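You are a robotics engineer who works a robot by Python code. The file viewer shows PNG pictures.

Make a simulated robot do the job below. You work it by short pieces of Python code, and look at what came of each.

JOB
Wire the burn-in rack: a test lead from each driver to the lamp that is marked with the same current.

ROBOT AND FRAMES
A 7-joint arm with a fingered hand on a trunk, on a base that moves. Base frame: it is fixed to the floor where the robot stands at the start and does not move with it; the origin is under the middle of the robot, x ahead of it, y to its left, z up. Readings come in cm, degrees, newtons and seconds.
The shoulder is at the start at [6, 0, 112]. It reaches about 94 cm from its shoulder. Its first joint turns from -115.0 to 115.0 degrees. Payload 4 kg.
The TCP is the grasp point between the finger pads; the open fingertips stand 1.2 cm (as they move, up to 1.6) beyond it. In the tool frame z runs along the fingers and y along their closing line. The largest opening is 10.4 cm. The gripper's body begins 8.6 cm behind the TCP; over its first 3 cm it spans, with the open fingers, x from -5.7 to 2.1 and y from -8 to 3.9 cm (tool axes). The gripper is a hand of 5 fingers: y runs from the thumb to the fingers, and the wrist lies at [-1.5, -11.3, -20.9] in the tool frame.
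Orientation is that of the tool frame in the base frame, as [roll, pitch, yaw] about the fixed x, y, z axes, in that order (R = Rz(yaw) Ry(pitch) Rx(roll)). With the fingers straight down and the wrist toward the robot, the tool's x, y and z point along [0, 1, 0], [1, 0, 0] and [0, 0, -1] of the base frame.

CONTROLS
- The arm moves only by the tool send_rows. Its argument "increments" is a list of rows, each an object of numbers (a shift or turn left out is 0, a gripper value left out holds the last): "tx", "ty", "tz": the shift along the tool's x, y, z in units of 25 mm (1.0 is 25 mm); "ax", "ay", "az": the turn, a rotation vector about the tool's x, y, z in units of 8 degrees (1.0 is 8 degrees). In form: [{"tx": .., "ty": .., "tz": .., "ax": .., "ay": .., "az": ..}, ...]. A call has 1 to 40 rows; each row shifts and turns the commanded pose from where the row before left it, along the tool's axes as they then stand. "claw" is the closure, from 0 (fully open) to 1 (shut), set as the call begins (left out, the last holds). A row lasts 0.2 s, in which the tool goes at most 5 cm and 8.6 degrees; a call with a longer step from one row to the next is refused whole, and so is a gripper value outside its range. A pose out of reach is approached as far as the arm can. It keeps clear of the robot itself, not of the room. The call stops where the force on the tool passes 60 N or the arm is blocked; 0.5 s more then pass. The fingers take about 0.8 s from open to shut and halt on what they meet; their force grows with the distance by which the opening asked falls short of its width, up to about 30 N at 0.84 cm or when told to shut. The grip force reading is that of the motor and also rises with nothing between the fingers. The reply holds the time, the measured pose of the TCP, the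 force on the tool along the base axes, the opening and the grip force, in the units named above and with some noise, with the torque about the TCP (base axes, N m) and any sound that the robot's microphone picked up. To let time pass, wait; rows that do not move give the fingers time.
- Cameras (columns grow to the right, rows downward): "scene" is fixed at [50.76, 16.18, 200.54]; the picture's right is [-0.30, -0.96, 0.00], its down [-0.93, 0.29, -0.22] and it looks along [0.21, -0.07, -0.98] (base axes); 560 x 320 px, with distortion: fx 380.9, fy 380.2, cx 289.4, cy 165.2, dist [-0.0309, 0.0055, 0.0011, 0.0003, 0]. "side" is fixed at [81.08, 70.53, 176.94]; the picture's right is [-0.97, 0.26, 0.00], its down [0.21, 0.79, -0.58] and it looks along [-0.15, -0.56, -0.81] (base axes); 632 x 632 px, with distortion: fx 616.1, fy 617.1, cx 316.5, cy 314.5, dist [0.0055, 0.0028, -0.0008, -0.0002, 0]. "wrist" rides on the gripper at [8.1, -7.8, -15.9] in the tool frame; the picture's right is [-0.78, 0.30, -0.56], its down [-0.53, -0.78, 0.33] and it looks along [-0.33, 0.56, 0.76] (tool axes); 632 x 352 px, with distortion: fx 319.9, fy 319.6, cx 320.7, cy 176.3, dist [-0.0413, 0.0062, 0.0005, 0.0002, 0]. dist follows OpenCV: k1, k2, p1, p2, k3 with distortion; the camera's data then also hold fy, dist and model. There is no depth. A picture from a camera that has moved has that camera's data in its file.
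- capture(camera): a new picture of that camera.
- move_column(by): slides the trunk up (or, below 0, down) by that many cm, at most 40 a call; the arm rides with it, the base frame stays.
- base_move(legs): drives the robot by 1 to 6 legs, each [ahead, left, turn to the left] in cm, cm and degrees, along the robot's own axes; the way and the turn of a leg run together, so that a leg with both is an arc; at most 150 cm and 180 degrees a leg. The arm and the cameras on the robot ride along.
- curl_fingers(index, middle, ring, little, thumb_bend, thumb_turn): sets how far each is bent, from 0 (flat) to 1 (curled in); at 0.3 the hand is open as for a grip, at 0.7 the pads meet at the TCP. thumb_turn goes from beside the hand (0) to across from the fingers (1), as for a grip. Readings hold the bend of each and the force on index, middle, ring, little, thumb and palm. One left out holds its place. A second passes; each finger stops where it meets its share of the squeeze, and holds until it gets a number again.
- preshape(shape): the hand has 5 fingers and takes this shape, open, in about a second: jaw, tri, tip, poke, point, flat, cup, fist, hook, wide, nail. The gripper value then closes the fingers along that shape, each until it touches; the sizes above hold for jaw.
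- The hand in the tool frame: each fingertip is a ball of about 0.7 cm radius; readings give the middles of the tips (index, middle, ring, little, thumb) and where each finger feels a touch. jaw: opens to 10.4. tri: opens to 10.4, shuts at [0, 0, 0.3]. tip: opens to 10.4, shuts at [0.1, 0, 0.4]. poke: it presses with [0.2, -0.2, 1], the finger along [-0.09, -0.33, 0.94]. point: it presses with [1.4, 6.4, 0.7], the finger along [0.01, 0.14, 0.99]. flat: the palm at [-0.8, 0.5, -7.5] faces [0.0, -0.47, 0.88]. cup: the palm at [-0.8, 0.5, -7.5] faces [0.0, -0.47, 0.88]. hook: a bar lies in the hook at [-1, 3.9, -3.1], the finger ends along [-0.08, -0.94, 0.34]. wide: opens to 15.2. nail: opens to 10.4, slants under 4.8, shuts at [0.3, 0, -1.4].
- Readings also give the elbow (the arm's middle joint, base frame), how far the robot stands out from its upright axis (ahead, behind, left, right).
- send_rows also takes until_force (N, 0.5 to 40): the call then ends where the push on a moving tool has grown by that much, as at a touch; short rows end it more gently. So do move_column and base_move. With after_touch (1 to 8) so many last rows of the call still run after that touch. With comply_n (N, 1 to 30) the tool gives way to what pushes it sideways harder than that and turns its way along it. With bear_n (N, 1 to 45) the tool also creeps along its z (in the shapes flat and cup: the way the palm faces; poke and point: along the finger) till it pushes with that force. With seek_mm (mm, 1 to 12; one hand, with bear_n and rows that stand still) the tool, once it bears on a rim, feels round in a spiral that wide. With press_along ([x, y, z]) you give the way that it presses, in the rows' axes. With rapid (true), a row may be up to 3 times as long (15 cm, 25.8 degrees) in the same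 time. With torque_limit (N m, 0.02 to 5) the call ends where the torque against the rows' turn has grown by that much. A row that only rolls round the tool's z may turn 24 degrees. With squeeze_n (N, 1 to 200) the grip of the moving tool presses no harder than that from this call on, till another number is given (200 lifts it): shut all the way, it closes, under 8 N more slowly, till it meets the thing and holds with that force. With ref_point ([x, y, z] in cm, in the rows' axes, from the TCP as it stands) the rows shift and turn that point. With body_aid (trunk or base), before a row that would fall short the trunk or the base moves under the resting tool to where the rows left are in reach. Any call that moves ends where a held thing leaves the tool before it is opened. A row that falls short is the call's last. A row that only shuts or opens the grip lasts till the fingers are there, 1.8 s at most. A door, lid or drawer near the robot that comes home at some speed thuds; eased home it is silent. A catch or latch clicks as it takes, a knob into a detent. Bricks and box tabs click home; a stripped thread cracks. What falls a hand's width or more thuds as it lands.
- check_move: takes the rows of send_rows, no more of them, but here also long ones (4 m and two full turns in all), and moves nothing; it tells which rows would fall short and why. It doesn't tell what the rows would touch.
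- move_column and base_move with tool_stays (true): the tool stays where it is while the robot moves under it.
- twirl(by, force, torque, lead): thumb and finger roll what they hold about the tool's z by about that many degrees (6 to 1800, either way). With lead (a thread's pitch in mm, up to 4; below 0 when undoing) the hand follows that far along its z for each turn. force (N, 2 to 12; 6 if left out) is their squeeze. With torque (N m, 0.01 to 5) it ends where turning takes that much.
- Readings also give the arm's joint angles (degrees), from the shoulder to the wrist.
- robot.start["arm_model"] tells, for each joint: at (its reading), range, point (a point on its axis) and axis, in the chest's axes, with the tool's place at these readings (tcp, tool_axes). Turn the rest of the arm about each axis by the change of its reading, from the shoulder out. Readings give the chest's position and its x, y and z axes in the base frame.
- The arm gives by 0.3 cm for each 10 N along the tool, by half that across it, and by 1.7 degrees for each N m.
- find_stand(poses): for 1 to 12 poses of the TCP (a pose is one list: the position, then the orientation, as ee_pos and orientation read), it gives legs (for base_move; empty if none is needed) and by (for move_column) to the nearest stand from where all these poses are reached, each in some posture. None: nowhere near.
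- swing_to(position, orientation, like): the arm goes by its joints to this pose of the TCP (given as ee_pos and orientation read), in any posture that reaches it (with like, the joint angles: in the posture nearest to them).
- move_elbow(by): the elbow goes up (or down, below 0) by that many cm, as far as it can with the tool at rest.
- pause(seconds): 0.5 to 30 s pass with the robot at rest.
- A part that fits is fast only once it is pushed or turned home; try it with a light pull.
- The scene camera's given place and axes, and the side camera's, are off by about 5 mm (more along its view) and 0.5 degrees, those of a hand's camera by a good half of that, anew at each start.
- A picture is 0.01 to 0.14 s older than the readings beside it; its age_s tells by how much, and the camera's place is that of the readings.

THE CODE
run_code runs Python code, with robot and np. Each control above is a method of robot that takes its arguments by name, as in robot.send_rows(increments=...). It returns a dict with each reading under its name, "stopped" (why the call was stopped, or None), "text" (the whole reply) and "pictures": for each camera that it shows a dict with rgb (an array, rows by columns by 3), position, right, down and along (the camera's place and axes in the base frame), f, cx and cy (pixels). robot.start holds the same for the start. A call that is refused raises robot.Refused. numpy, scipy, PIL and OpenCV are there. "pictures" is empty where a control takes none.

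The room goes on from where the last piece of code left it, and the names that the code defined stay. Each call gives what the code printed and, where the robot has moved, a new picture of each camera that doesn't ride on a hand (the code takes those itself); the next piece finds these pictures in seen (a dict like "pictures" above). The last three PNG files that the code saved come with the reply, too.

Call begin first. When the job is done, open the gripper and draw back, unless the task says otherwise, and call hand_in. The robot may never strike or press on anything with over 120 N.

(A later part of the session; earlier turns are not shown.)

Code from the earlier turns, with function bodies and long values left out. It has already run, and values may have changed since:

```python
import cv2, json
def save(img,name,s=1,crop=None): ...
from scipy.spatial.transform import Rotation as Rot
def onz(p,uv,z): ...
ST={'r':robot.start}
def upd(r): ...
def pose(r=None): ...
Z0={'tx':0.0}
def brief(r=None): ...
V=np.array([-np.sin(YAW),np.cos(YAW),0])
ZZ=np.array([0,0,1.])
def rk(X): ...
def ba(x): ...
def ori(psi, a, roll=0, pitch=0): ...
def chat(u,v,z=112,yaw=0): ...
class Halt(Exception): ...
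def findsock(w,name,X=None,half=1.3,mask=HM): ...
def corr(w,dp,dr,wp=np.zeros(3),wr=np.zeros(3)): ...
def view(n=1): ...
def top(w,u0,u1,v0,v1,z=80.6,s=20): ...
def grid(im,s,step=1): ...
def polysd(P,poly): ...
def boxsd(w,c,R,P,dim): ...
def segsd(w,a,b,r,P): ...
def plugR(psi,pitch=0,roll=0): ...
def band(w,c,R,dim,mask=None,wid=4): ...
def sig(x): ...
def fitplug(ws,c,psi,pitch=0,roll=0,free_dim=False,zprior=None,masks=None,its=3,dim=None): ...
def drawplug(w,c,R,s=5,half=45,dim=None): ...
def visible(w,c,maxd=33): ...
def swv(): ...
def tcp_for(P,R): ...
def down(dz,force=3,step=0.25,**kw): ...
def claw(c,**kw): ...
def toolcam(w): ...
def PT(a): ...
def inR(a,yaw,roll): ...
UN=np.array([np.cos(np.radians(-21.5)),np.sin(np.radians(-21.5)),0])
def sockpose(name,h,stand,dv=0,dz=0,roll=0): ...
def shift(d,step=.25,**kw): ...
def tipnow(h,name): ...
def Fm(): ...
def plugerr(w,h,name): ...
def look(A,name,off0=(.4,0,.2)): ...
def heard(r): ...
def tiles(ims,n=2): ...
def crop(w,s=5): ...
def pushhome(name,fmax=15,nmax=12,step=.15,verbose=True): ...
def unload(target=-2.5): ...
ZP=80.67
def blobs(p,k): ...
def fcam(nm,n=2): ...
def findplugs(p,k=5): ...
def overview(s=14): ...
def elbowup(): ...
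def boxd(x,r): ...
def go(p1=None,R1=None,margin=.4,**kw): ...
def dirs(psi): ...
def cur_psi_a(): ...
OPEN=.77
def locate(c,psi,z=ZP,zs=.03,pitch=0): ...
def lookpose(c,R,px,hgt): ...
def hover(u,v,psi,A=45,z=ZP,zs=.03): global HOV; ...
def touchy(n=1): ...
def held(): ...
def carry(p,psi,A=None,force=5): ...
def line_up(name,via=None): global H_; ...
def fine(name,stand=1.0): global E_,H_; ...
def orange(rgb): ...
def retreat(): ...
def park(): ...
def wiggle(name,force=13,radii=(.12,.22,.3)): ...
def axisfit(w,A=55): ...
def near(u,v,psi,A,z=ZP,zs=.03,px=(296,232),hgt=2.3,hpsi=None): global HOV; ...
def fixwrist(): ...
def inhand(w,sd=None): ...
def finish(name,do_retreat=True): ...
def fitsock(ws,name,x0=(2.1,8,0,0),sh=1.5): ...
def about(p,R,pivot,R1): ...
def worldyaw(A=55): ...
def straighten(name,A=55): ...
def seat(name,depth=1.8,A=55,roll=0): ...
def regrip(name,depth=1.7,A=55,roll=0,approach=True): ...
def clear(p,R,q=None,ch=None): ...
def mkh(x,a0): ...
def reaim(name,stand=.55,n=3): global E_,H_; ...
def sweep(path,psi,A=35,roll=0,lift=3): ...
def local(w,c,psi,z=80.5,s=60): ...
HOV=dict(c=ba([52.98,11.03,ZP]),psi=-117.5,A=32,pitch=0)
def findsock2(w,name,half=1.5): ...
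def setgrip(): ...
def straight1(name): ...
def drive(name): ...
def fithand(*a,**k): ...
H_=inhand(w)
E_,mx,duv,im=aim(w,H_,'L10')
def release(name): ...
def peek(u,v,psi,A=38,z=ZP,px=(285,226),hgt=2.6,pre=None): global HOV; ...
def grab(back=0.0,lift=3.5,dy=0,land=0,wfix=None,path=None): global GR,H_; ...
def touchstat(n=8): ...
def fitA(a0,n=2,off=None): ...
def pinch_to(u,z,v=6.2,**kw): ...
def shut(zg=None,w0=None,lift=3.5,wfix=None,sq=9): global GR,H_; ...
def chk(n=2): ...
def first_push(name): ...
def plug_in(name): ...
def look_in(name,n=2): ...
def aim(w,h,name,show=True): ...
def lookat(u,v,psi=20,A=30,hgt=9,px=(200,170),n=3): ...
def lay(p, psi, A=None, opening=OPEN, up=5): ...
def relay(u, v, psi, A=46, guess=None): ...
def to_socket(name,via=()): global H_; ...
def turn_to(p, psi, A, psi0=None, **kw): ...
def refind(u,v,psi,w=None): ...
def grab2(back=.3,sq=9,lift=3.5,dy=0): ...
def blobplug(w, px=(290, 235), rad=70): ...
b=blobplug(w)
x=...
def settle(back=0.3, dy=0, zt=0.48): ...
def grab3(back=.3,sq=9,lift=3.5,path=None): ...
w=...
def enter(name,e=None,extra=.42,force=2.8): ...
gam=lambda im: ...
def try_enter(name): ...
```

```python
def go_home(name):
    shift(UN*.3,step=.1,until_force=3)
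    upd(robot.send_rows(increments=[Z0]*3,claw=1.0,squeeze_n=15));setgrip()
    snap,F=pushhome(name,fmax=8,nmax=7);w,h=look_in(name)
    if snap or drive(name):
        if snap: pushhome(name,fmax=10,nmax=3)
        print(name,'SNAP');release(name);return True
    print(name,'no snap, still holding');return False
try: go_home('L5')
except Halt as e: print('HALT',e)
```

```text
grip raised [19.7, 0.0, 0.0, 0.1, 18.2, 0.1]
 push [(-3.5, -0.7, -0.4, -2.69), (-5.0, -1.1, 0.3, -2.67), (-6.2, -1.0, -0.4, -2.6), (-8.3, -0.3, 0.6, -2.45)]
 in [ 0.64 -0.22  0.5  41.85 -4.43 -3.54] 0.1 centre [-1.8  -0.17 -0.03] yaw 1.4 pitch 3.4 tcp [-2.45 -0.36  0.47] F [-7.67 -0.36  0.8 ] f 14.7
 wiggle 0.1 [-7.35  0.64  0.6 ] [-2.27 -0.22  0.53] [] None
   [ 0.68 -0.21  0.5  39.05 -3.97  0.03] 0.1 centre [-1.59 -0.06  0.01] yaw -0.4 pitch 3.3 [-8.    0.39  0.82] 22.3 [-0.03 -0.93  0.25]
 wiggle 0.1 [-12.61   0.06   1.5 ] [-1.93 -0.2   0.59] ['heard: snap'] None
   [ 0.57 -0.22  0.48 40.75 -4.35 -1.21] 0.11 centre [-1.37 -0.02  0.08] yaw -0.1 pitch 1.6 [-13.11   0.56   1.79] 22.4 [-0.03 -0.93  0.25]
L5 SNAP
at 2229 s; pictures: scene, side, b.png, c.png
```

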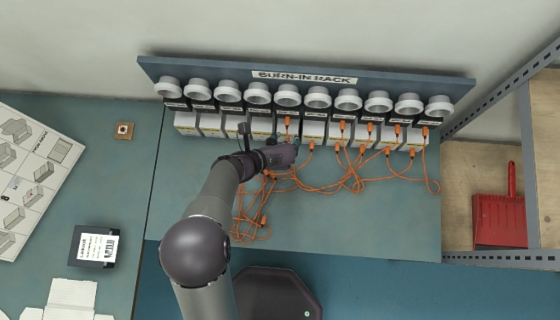

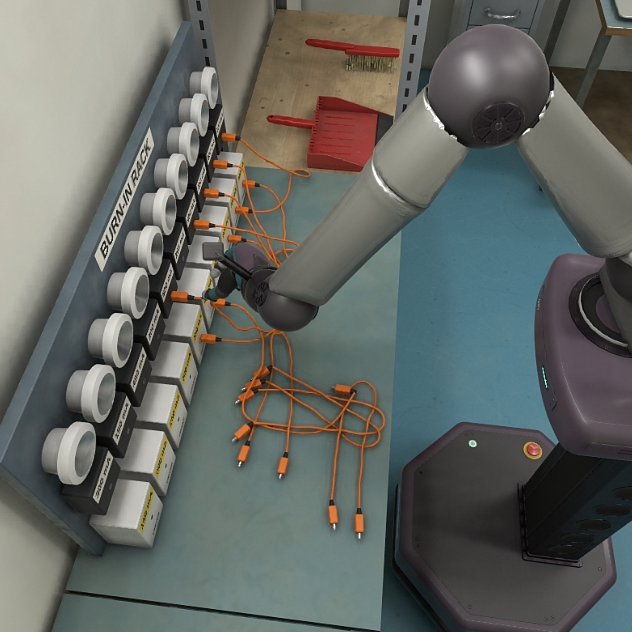

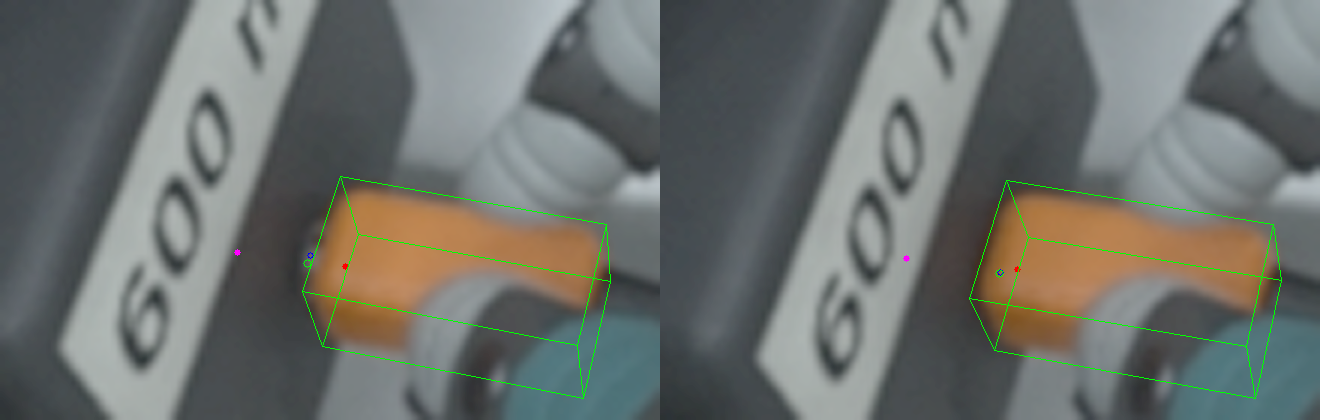

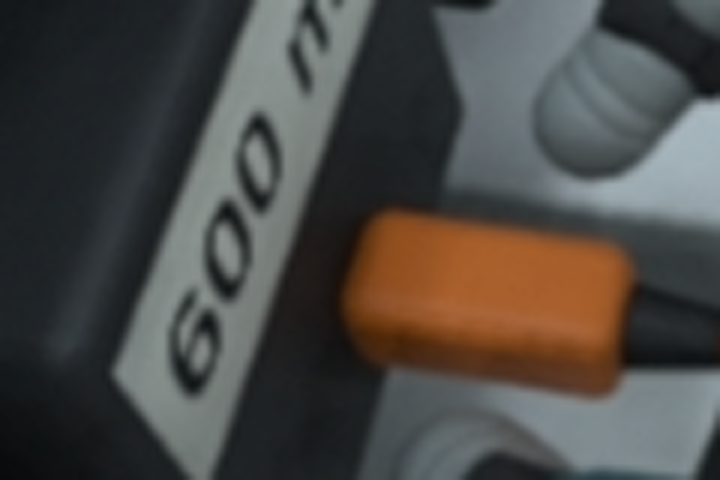

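```python
go(ba([62,44,102]),fix=False,quiet=True,until_force=5)
w=lookat(61,45,psi=45,A=20,hgt=8,px=(215,190));save(top(w,48,74,28,62,z=80.4,s=36),'a.png')
park();pl=overview()
```

```text
0:(46.3,66.4,95) 1:(50.5,65.5,103) 2:(59.3,58.6,87) 3:(66.1,57.3,82) 4:(67.0,53.6,53) 5:(51.1,43.5,-0) 6:(76.8,35.9,-5) 7:(76.9,27.6,-16) 8:(76.7,19.2,-8) 9:(76.8,10.9,-13)
at 2250 s; pictures: scene, side, a.png, ov.png
```

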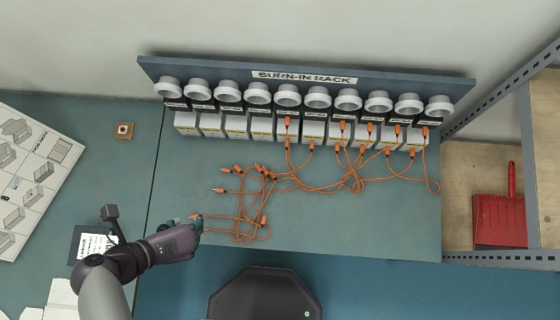

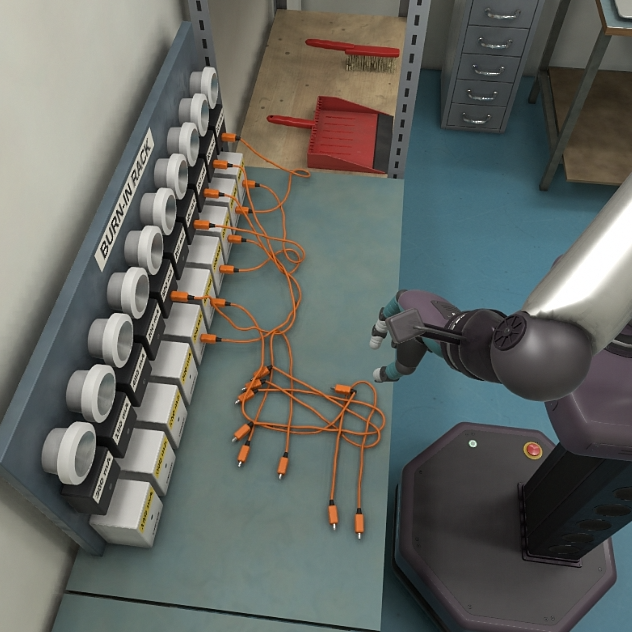

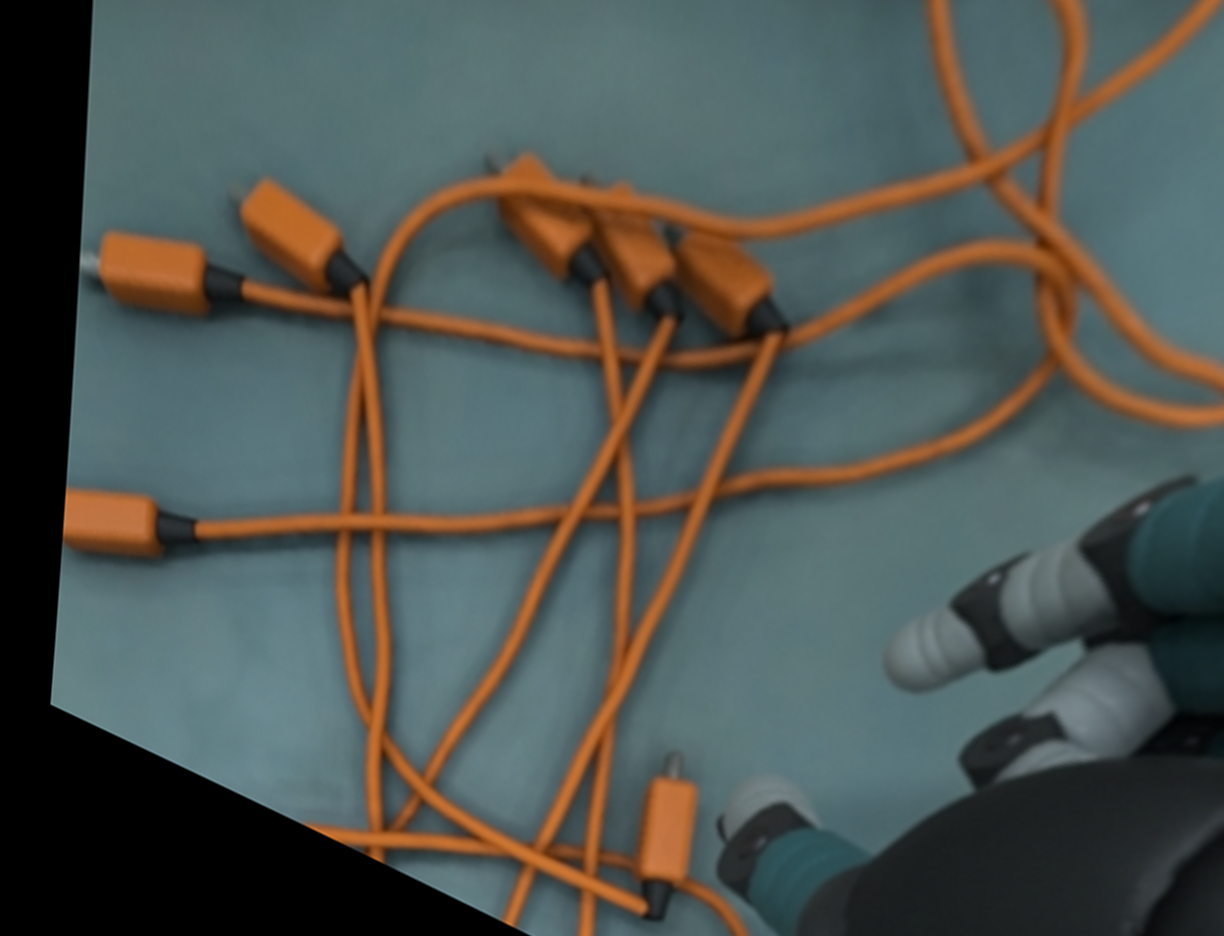

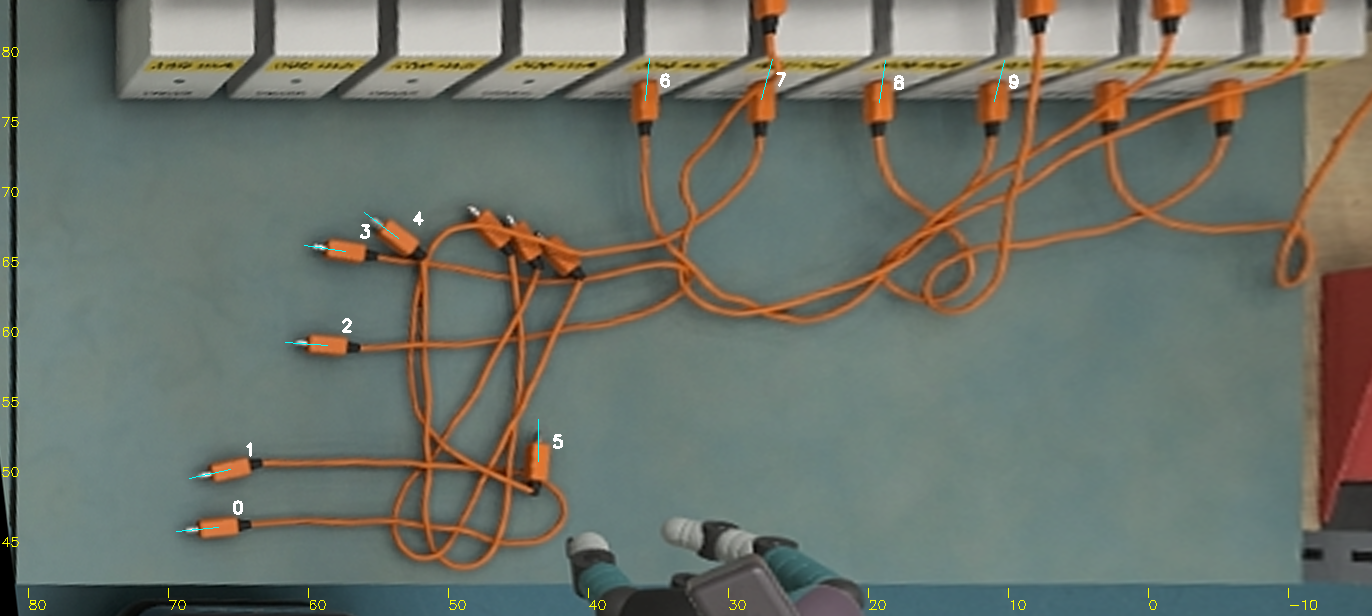

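```python
try:
    elbowup()
    turn_to(ba([63,50,94]),55,30,until_force=5)
    w1,w2=sweep([(66.7,50.15),(69,50.2),(71.6,49.8)],55,A=28,lift=4)
    go(ba([62,43,87]),ori(45,25),fix=False,quiet=True,until_force=5)
    w=view(3);save(np.hstack([w1['rgb'],w2['rgb']]),'c.png',1.3);save(top(w,58,76,36,58,z=80.6,s=50),'a.png');save(w,'w.png',1.5)
except Halt as e: print('HALT',e)
print(brief())
```

```text
sweep z 81.62 None
   [-0.83  0.21 -0.5 ] None None
   [-0.08 -0.35  0.2 ] None None
t2284 p[73.69, 17.18, 86.98] o[-179.5, -25.1, 23.3] F[-0.02, -0.03, 0.05] gap0.24 gf0.1 q[-6, 57, -7, 119, 13, -38, 45] stop:None
at 2284 s; pictures: scene, side, c.png, a.png, w.png
```

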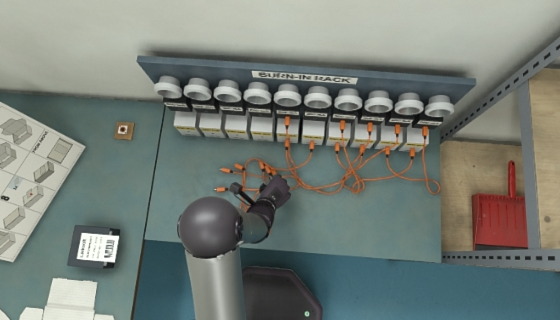

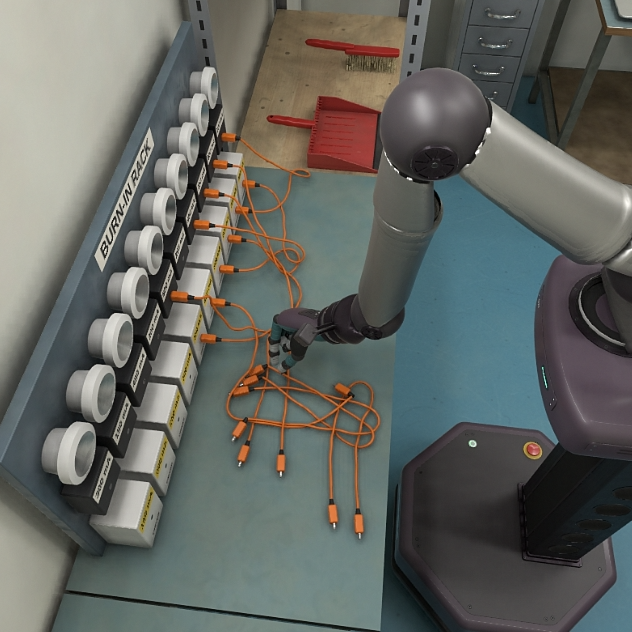

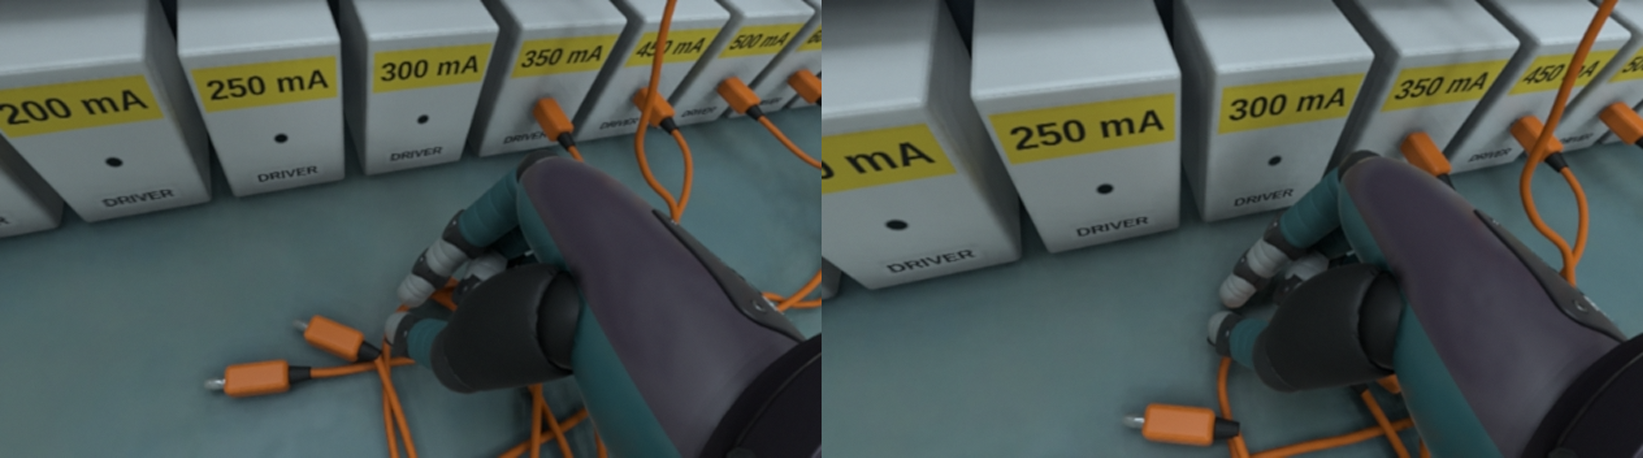

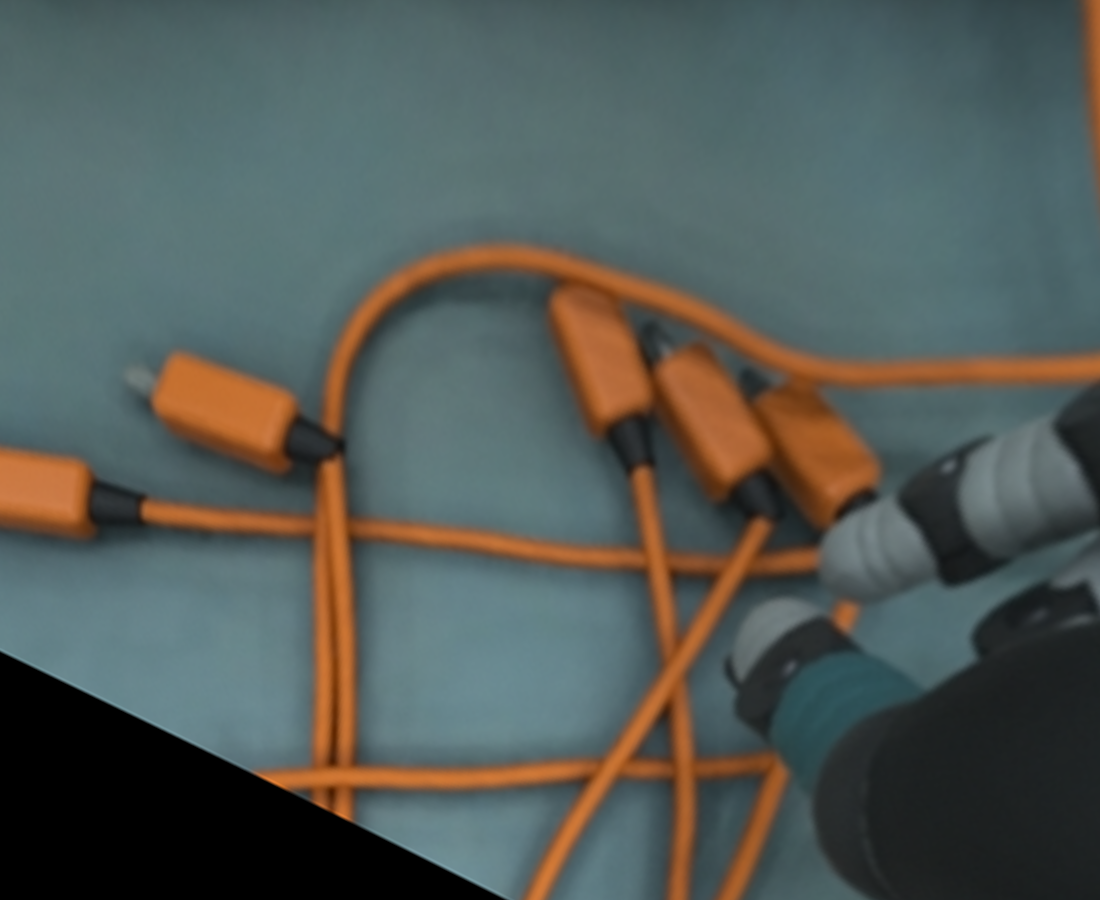

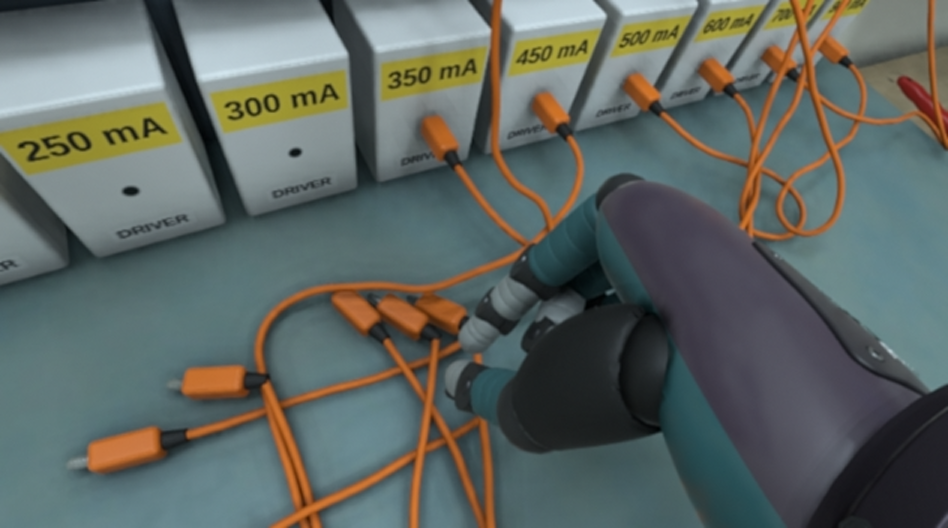

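```python
claw(OPEN)
try:
    x=peek(66.4,41.9,38,A=30,hgt=3.0,px=(268,218))
except Halt as e: print('HALT',e)
w=view(2);save(top(w,60,72,37,50,z=80.66,s=70),'b.png')
```

```text
peek [ 67.    43.08  81.32  74.18 -17.15   1.83] 0.49 [586] t2287 p[72.71, 14.98, 84.07] o[179.6, -29.8, 16.3] F[-0.19, 0.08, 0.2] gap2.08 gf0.2 q[-3, 65, -5, 117, 15, -46, 50] stop:None -5 (np.float64(6.166744840117599), 'table', 10)
at 2288 s; pictures: scene, side, a.png, w.png, b.png
```

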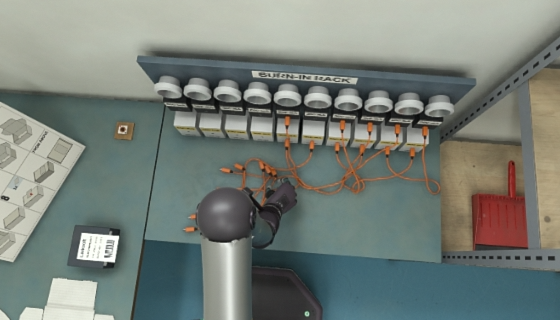

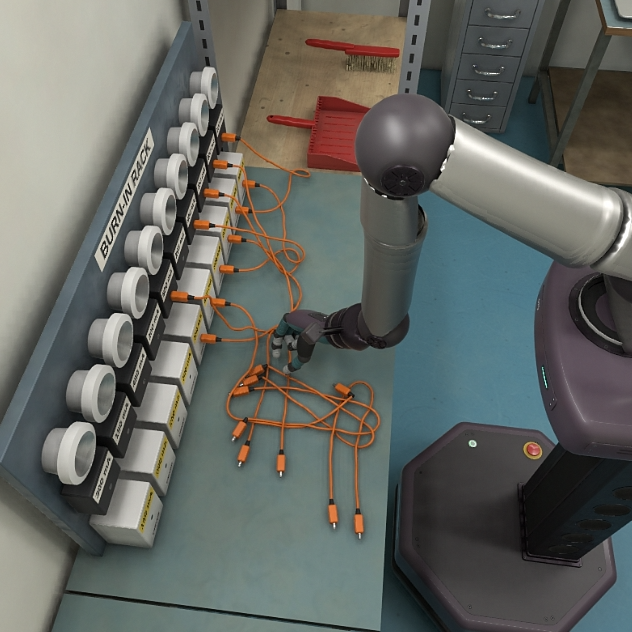

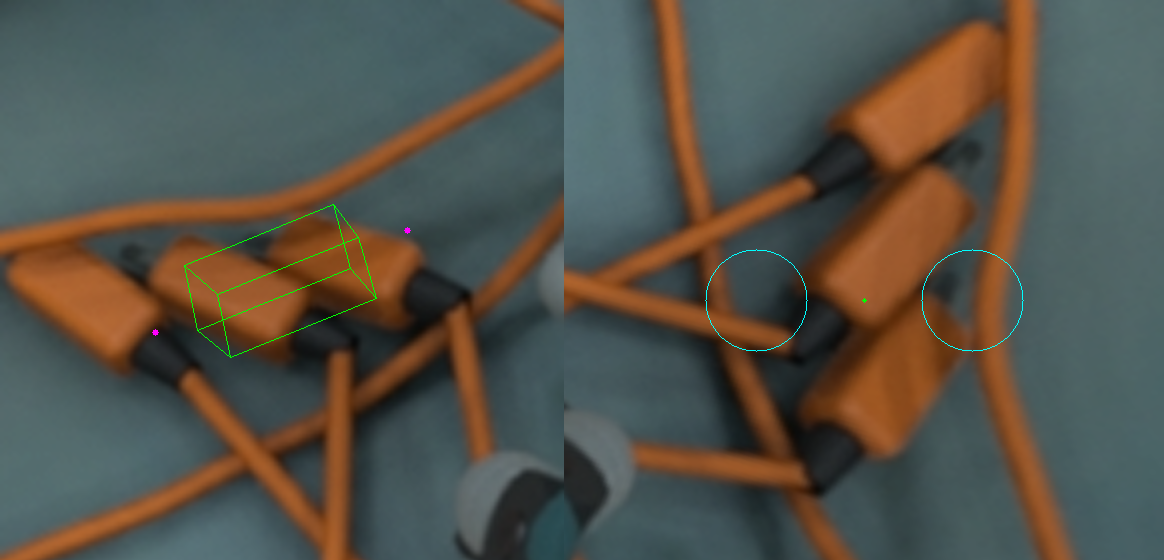

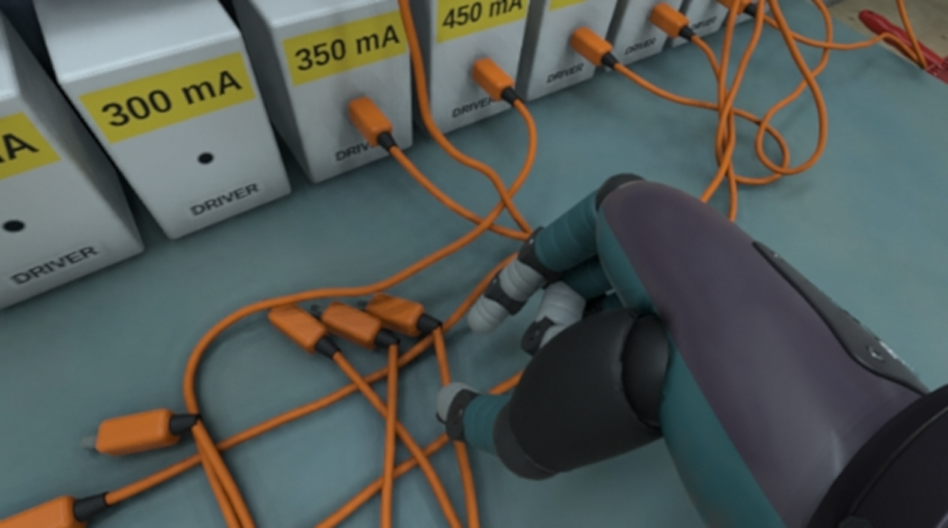

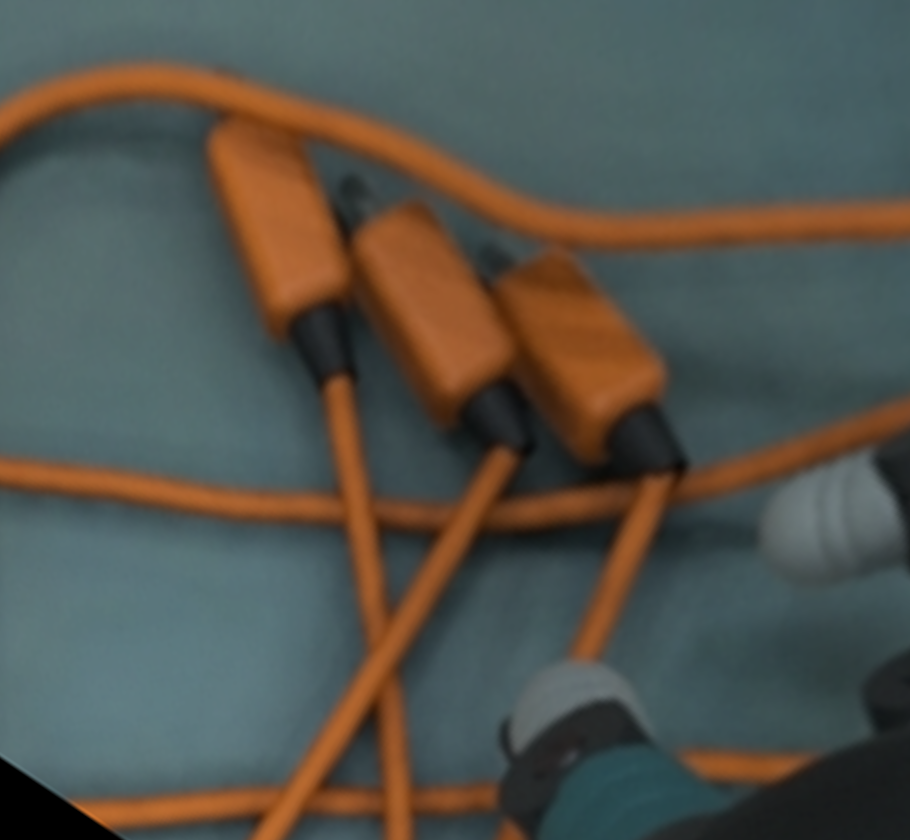

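```python
def sweep(path,psi,A=30,roll=0,lift=3,zmax=81.45):
    r=claw(.97);R=ori(psi,A,roll)
    p=tcp_for(ba([path[0][0],path[0][1],81.05]),R)
    if np.linalg.norm(pose()[0]-p)>7 or Rot.from_matrix(pose()[1].T@R).magnitude()>.4: turn_to(p+ZZ*7,psi,A);elbowup()
    go(p+ZZ*2,R,quiet=True,step=1,until_force=5)
    w=view(1)
    r=down(pose()[0][2]-81.1,force=3,step=.2)
    if r['ee_pos'][2]>zmax and max(r['finger forces'])<.5: r=down(pose()[0][2]-81.1,force=3,step=.12)
    print(' sweep z',r['ee_pos'][2],r.get('touch'))
    z=pose()[0][2]+.03
    for q in path[1:]:
        p=tcp_for(ba([q[0],q[1],0]),R);p[2]=z
        r=go(p,R,step=.4,fix=False,quiet=True,until_force=4,soft=True);print('  ',rk(r['ft_force']),r.get('touch'),r['stopped'])
        if r['stopped']: break
    w2=view(1)
    shift(ZZ*lift,step=.6);return w,w2
def inspect_at(u,v,psi=35,A=28,hgt=3.2,px=(250,205),box=(6,6.5),s=70,name='b.png'):
    R=ori(psi,A);go(lookpose(ba([u,v,ZP]),R,px,hgt),R,fix=False,quiet=True,step=1.2,until_force=4)
    w=view(2);u0,u1,v0,v1=round(u)-box[0],round(u)+box[0],round(v)-box[1],round(v)+box[1]
    im=top(w,u0,u1,v0,v1,z=80.66,s=s).copy()
    for uu in range(int(np.ceil(u0)),int(u1)+1): cv2.putText(im,str(uu),(2,int((u1-uu)*s)+4),0,.42,(255,255,0),1);cv2.line(im,(22,int((u1-uu)*s)),(32,int((u1-uu)*s)),(255,255,0),1)
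    for vv in range(int(np.ceil(v0)),int(v1)+1): cv2.putText(im,str(vv),(int((v1-vv)*s)-8,12),0,.42,(255,255,0),1);cv2.line(im,(int((v1-vv)*s),16),(int((v1-vv)*s),26),(255,255,0),1)
    save(im,name);return w
try:
    w1,w2=sweep([(63.1,42.55),(63.6,46.4)],45,A=28,lift=3.5)
    save(np.hstack([w1['rgb'],w2['rgb']]),'c.png',1.3)
    claw(OPEN);w=inspect_at(66,43.5)
except Halt as e: print('HALT',e)
```

```text
sweep z 81.36 None
   [0.93 0.37 0.1 ] None None
at 2303 s; pictures: scene, side, c.png, b.png
```

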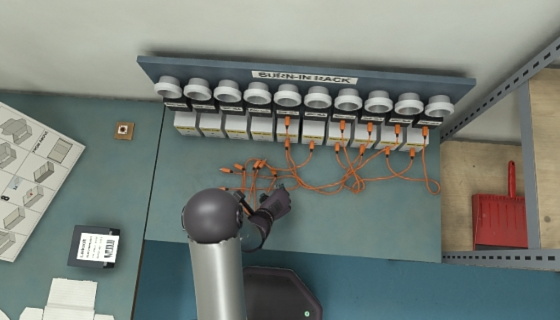

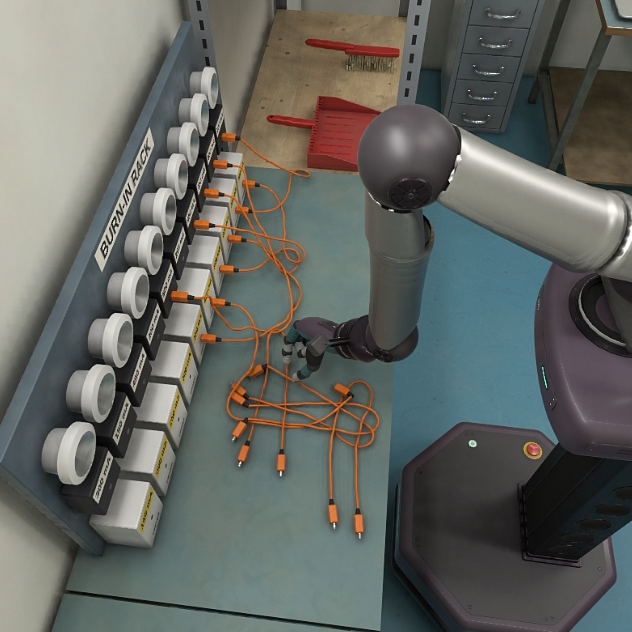

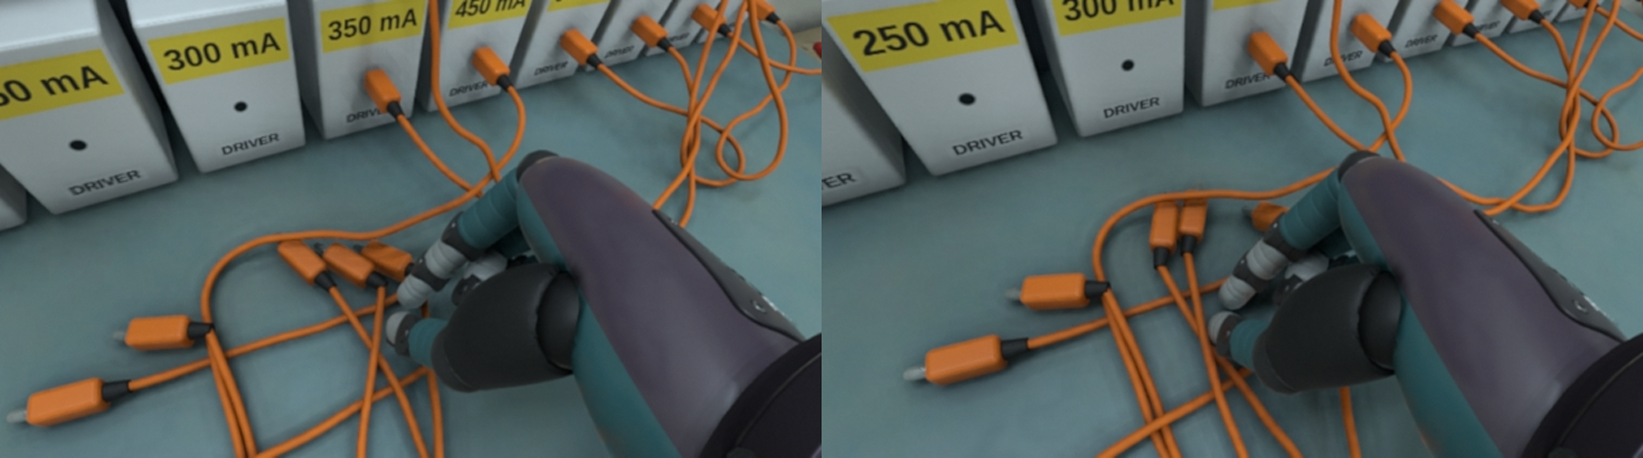

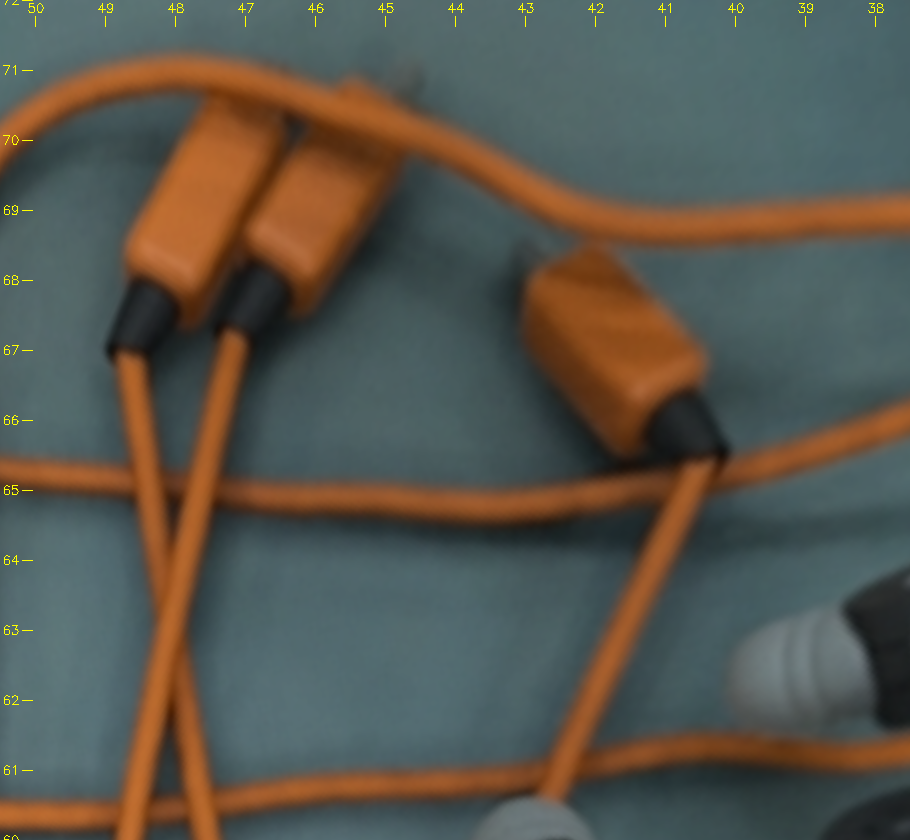

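```python
try:
    R=ori(38,28);go(lookpose(ba([66.8,41.8,80.9]),R,(285,226),2.6),R,fix=False,quiet=True,step=1,until_force=4)
    w2=view(2)
    x,e,n=fitplug([w,w2],ba([66.8,41.8,80.9]),38,pitch=-15,zprior=(80.9,.15),its=4);print(x[:6],e,n)
    save(np.hstack([drawplug(w2,ba(x[:3]),plugR(*x[3:6]),s=4,half=70)[:560],local(w2,ba(x[:3]),x[3])[:560]]),'a.png')
except Halt as e: print('HALT',e)
```

```text
[ 66.79  41.96  81.2   28.74 -12.28   0.56] 0.2786258940145594 [514, 554]
at 2306 s; pictures: scene, side, a.png
```

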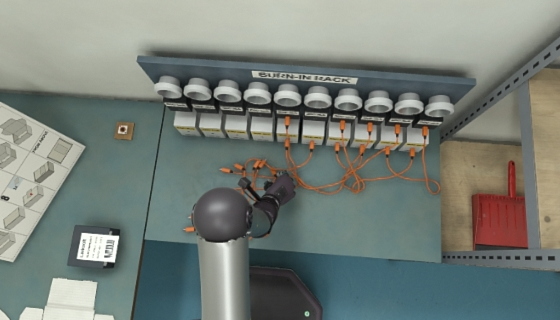

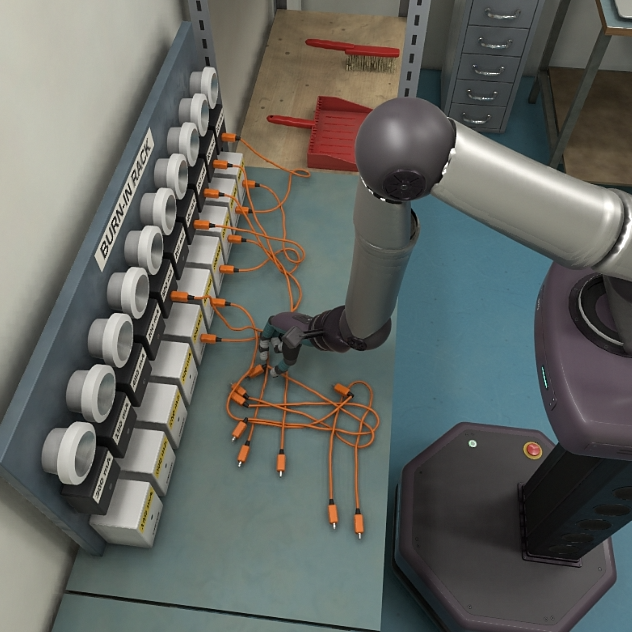

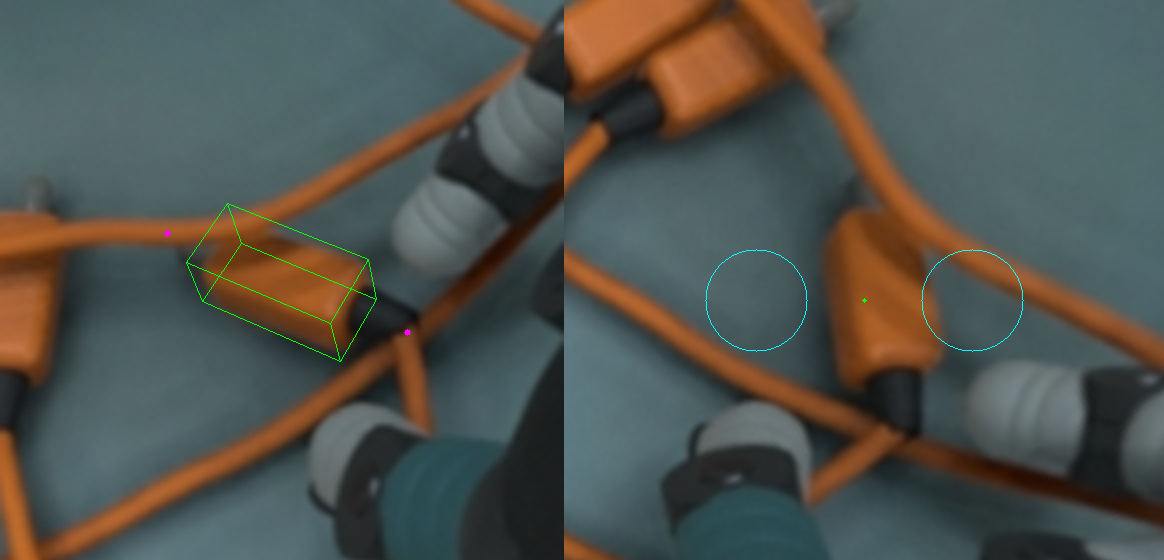

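```python
HOV=dict(c=ba([66.72,41.8,80.85]),psi=34,A=26,pitch=-15,zmax=.9)
try:
    grab(path=[(-.3,0)]*3)
except Halt as e: print('HALT',e)
print(brief(),ST['r']['finger forces'])
```

```text
down z 81.55 [0.1, 0.0, 0.0, 0.0, 0.0, 0.0] None
 at [66.16 41.48 81.67] [0.1, 0.1, 0.0, 0.0, 0.0, 0.0]
t2313 p[76.78, 14.21, 81.67] o[179.9, -26.1, 12.4] F[0.21, 0.07, -0.15] gap2.29 gf0.0 q[-9, 68, -8, 106, 28, -36, 45] stop:None [0.0, 0.0, 0.0, 0.1, 0.0, 0.2]
at 2313 s; pictures: scene, side, w.png
```

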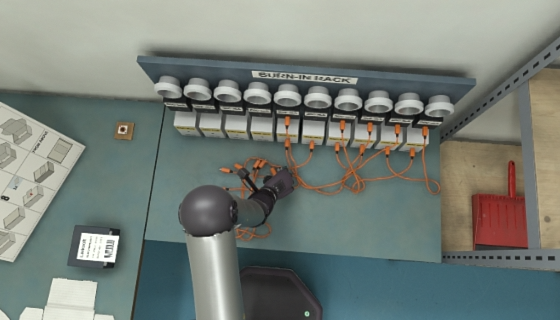

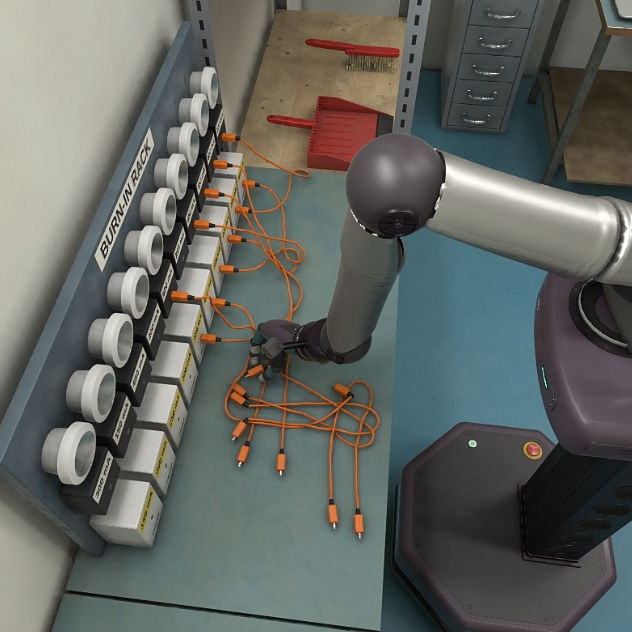

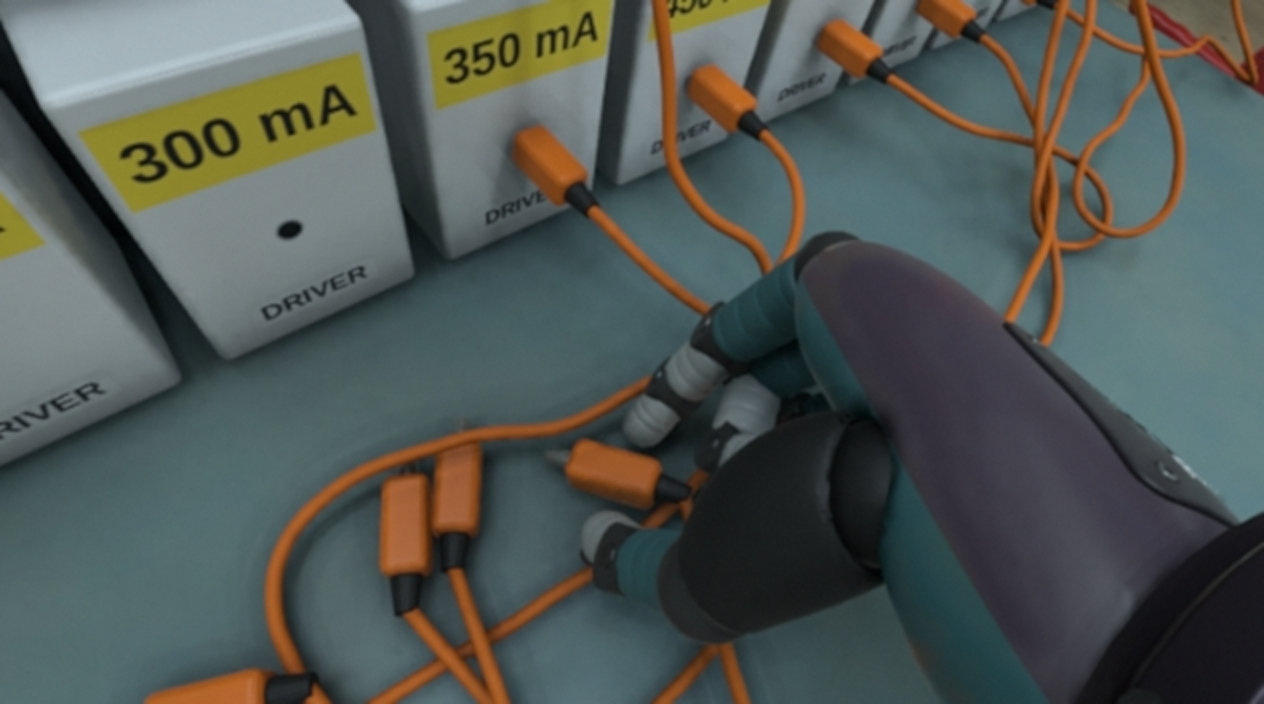

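```python
try:
    HOV['c']=ba([66.72,41.8,80.75]);HOV['pitch']=-8
    w0=settle(back=.2)
    try: shut(w0=w0,sq=12,lift=3)
    except Halt as e:
        print('H',e)
        if not held(): raise
    carry(ba([62,38,85.5]),-15);carry(ba([56,32.5,84]),-70);w0=view(1);print(Fm())
    lay((55.5,32),-72)
    save(np.hstack([w0['rgb'],view(1)['rgb']]),'c.png',1.3)
    turn_to(ba([58,44,93]),0,28,until_force=5)
    w=inspect_at(66,47,psi=0,px=(245,200))
except Halt as e: print('HALT',e)
print(brief())
```

```text
bottom z 81.45 [66.67 41.67 80.75 31.26 -9.23 -2.87] 0.13 err 0.16 0.02 [0.0, 0.0, 0.0, 0.0, 0.0, 0.0]
 shut 0.0 12.0 [13.5, 0.0, 0.1, 0.0, 13.5, 0.0] [[0.34, 0.43, 0.51], None, None, None, [0.13, -0.93, 0.36]]
 held [  0.75  -0.51   0.65  33.   -12.34   0.29] 0.26 w0 0.66 gf 12.0 gap 0.0 F [-0.01  0.01 -0.02] [0.29, 0.84, 0.47] [-0.17, -1.42, 0.42]
H bad grip
HALT bad grip
t2320 p[76.75, 14.04, 84.5] o[179.9, -26.1, 12.3] F[-0.01, 0.01, -0.02] gap0.00 gf12.0 q[-10, 63, -8, 109, 28, -34, 44] stop:None
at 2320 s; pictures: scene, side, b.png
```

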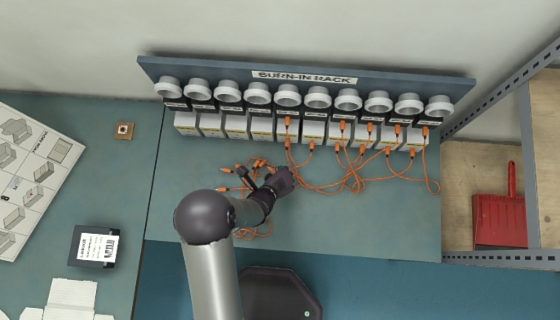

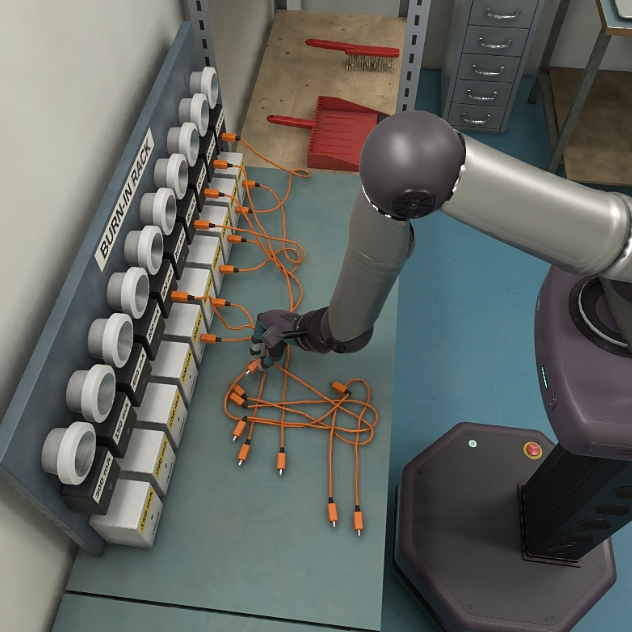

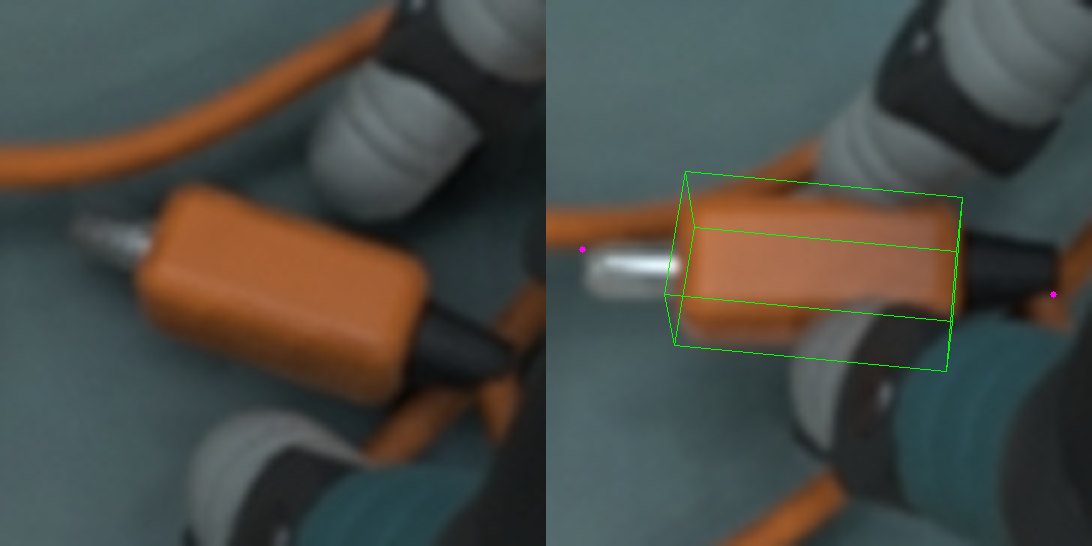

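```python
def held():
    r=ST['r'];f=r['finger forces'];t=r['fingertips']
    return f[0]>2.5 and f[4]>2.5 and np.linalg.norm(np.array(t[0])-np.array(t[4]))>1.7
try:
    print(held())
    carry(ba([62,38,85]),-15);carry(ba([56,32.5,83.5]),-70);w0=view(1);print(Fm())
    lay((55.5,32),-74)
    save(np.hstack([w0['rgb'],view(1)['rgb']]),'c.png',1.3)
    turn_to(ba([58,44,93]),0,28,until_force=5)
    w=inspect_at(66,47,psi=0,px=(245,200))
except Halt as e: print('HALT',e)
print(brief())
```

```text
True
[-0.2  -0.13 -0.26]
 lay z 81.42 touch [0.35 0.46 1.1 ]
t2348 p[74.04, 23.95, 84.32] o[180.0, -28.1, -21.5] F[0.16, 0.32, -0.08] gap2.26 gf0.1 q[-27, 64, 0, 106, 94, -45, 28] stop:None
at 2348 s; pictures: scene, side, c.png, b.png
```

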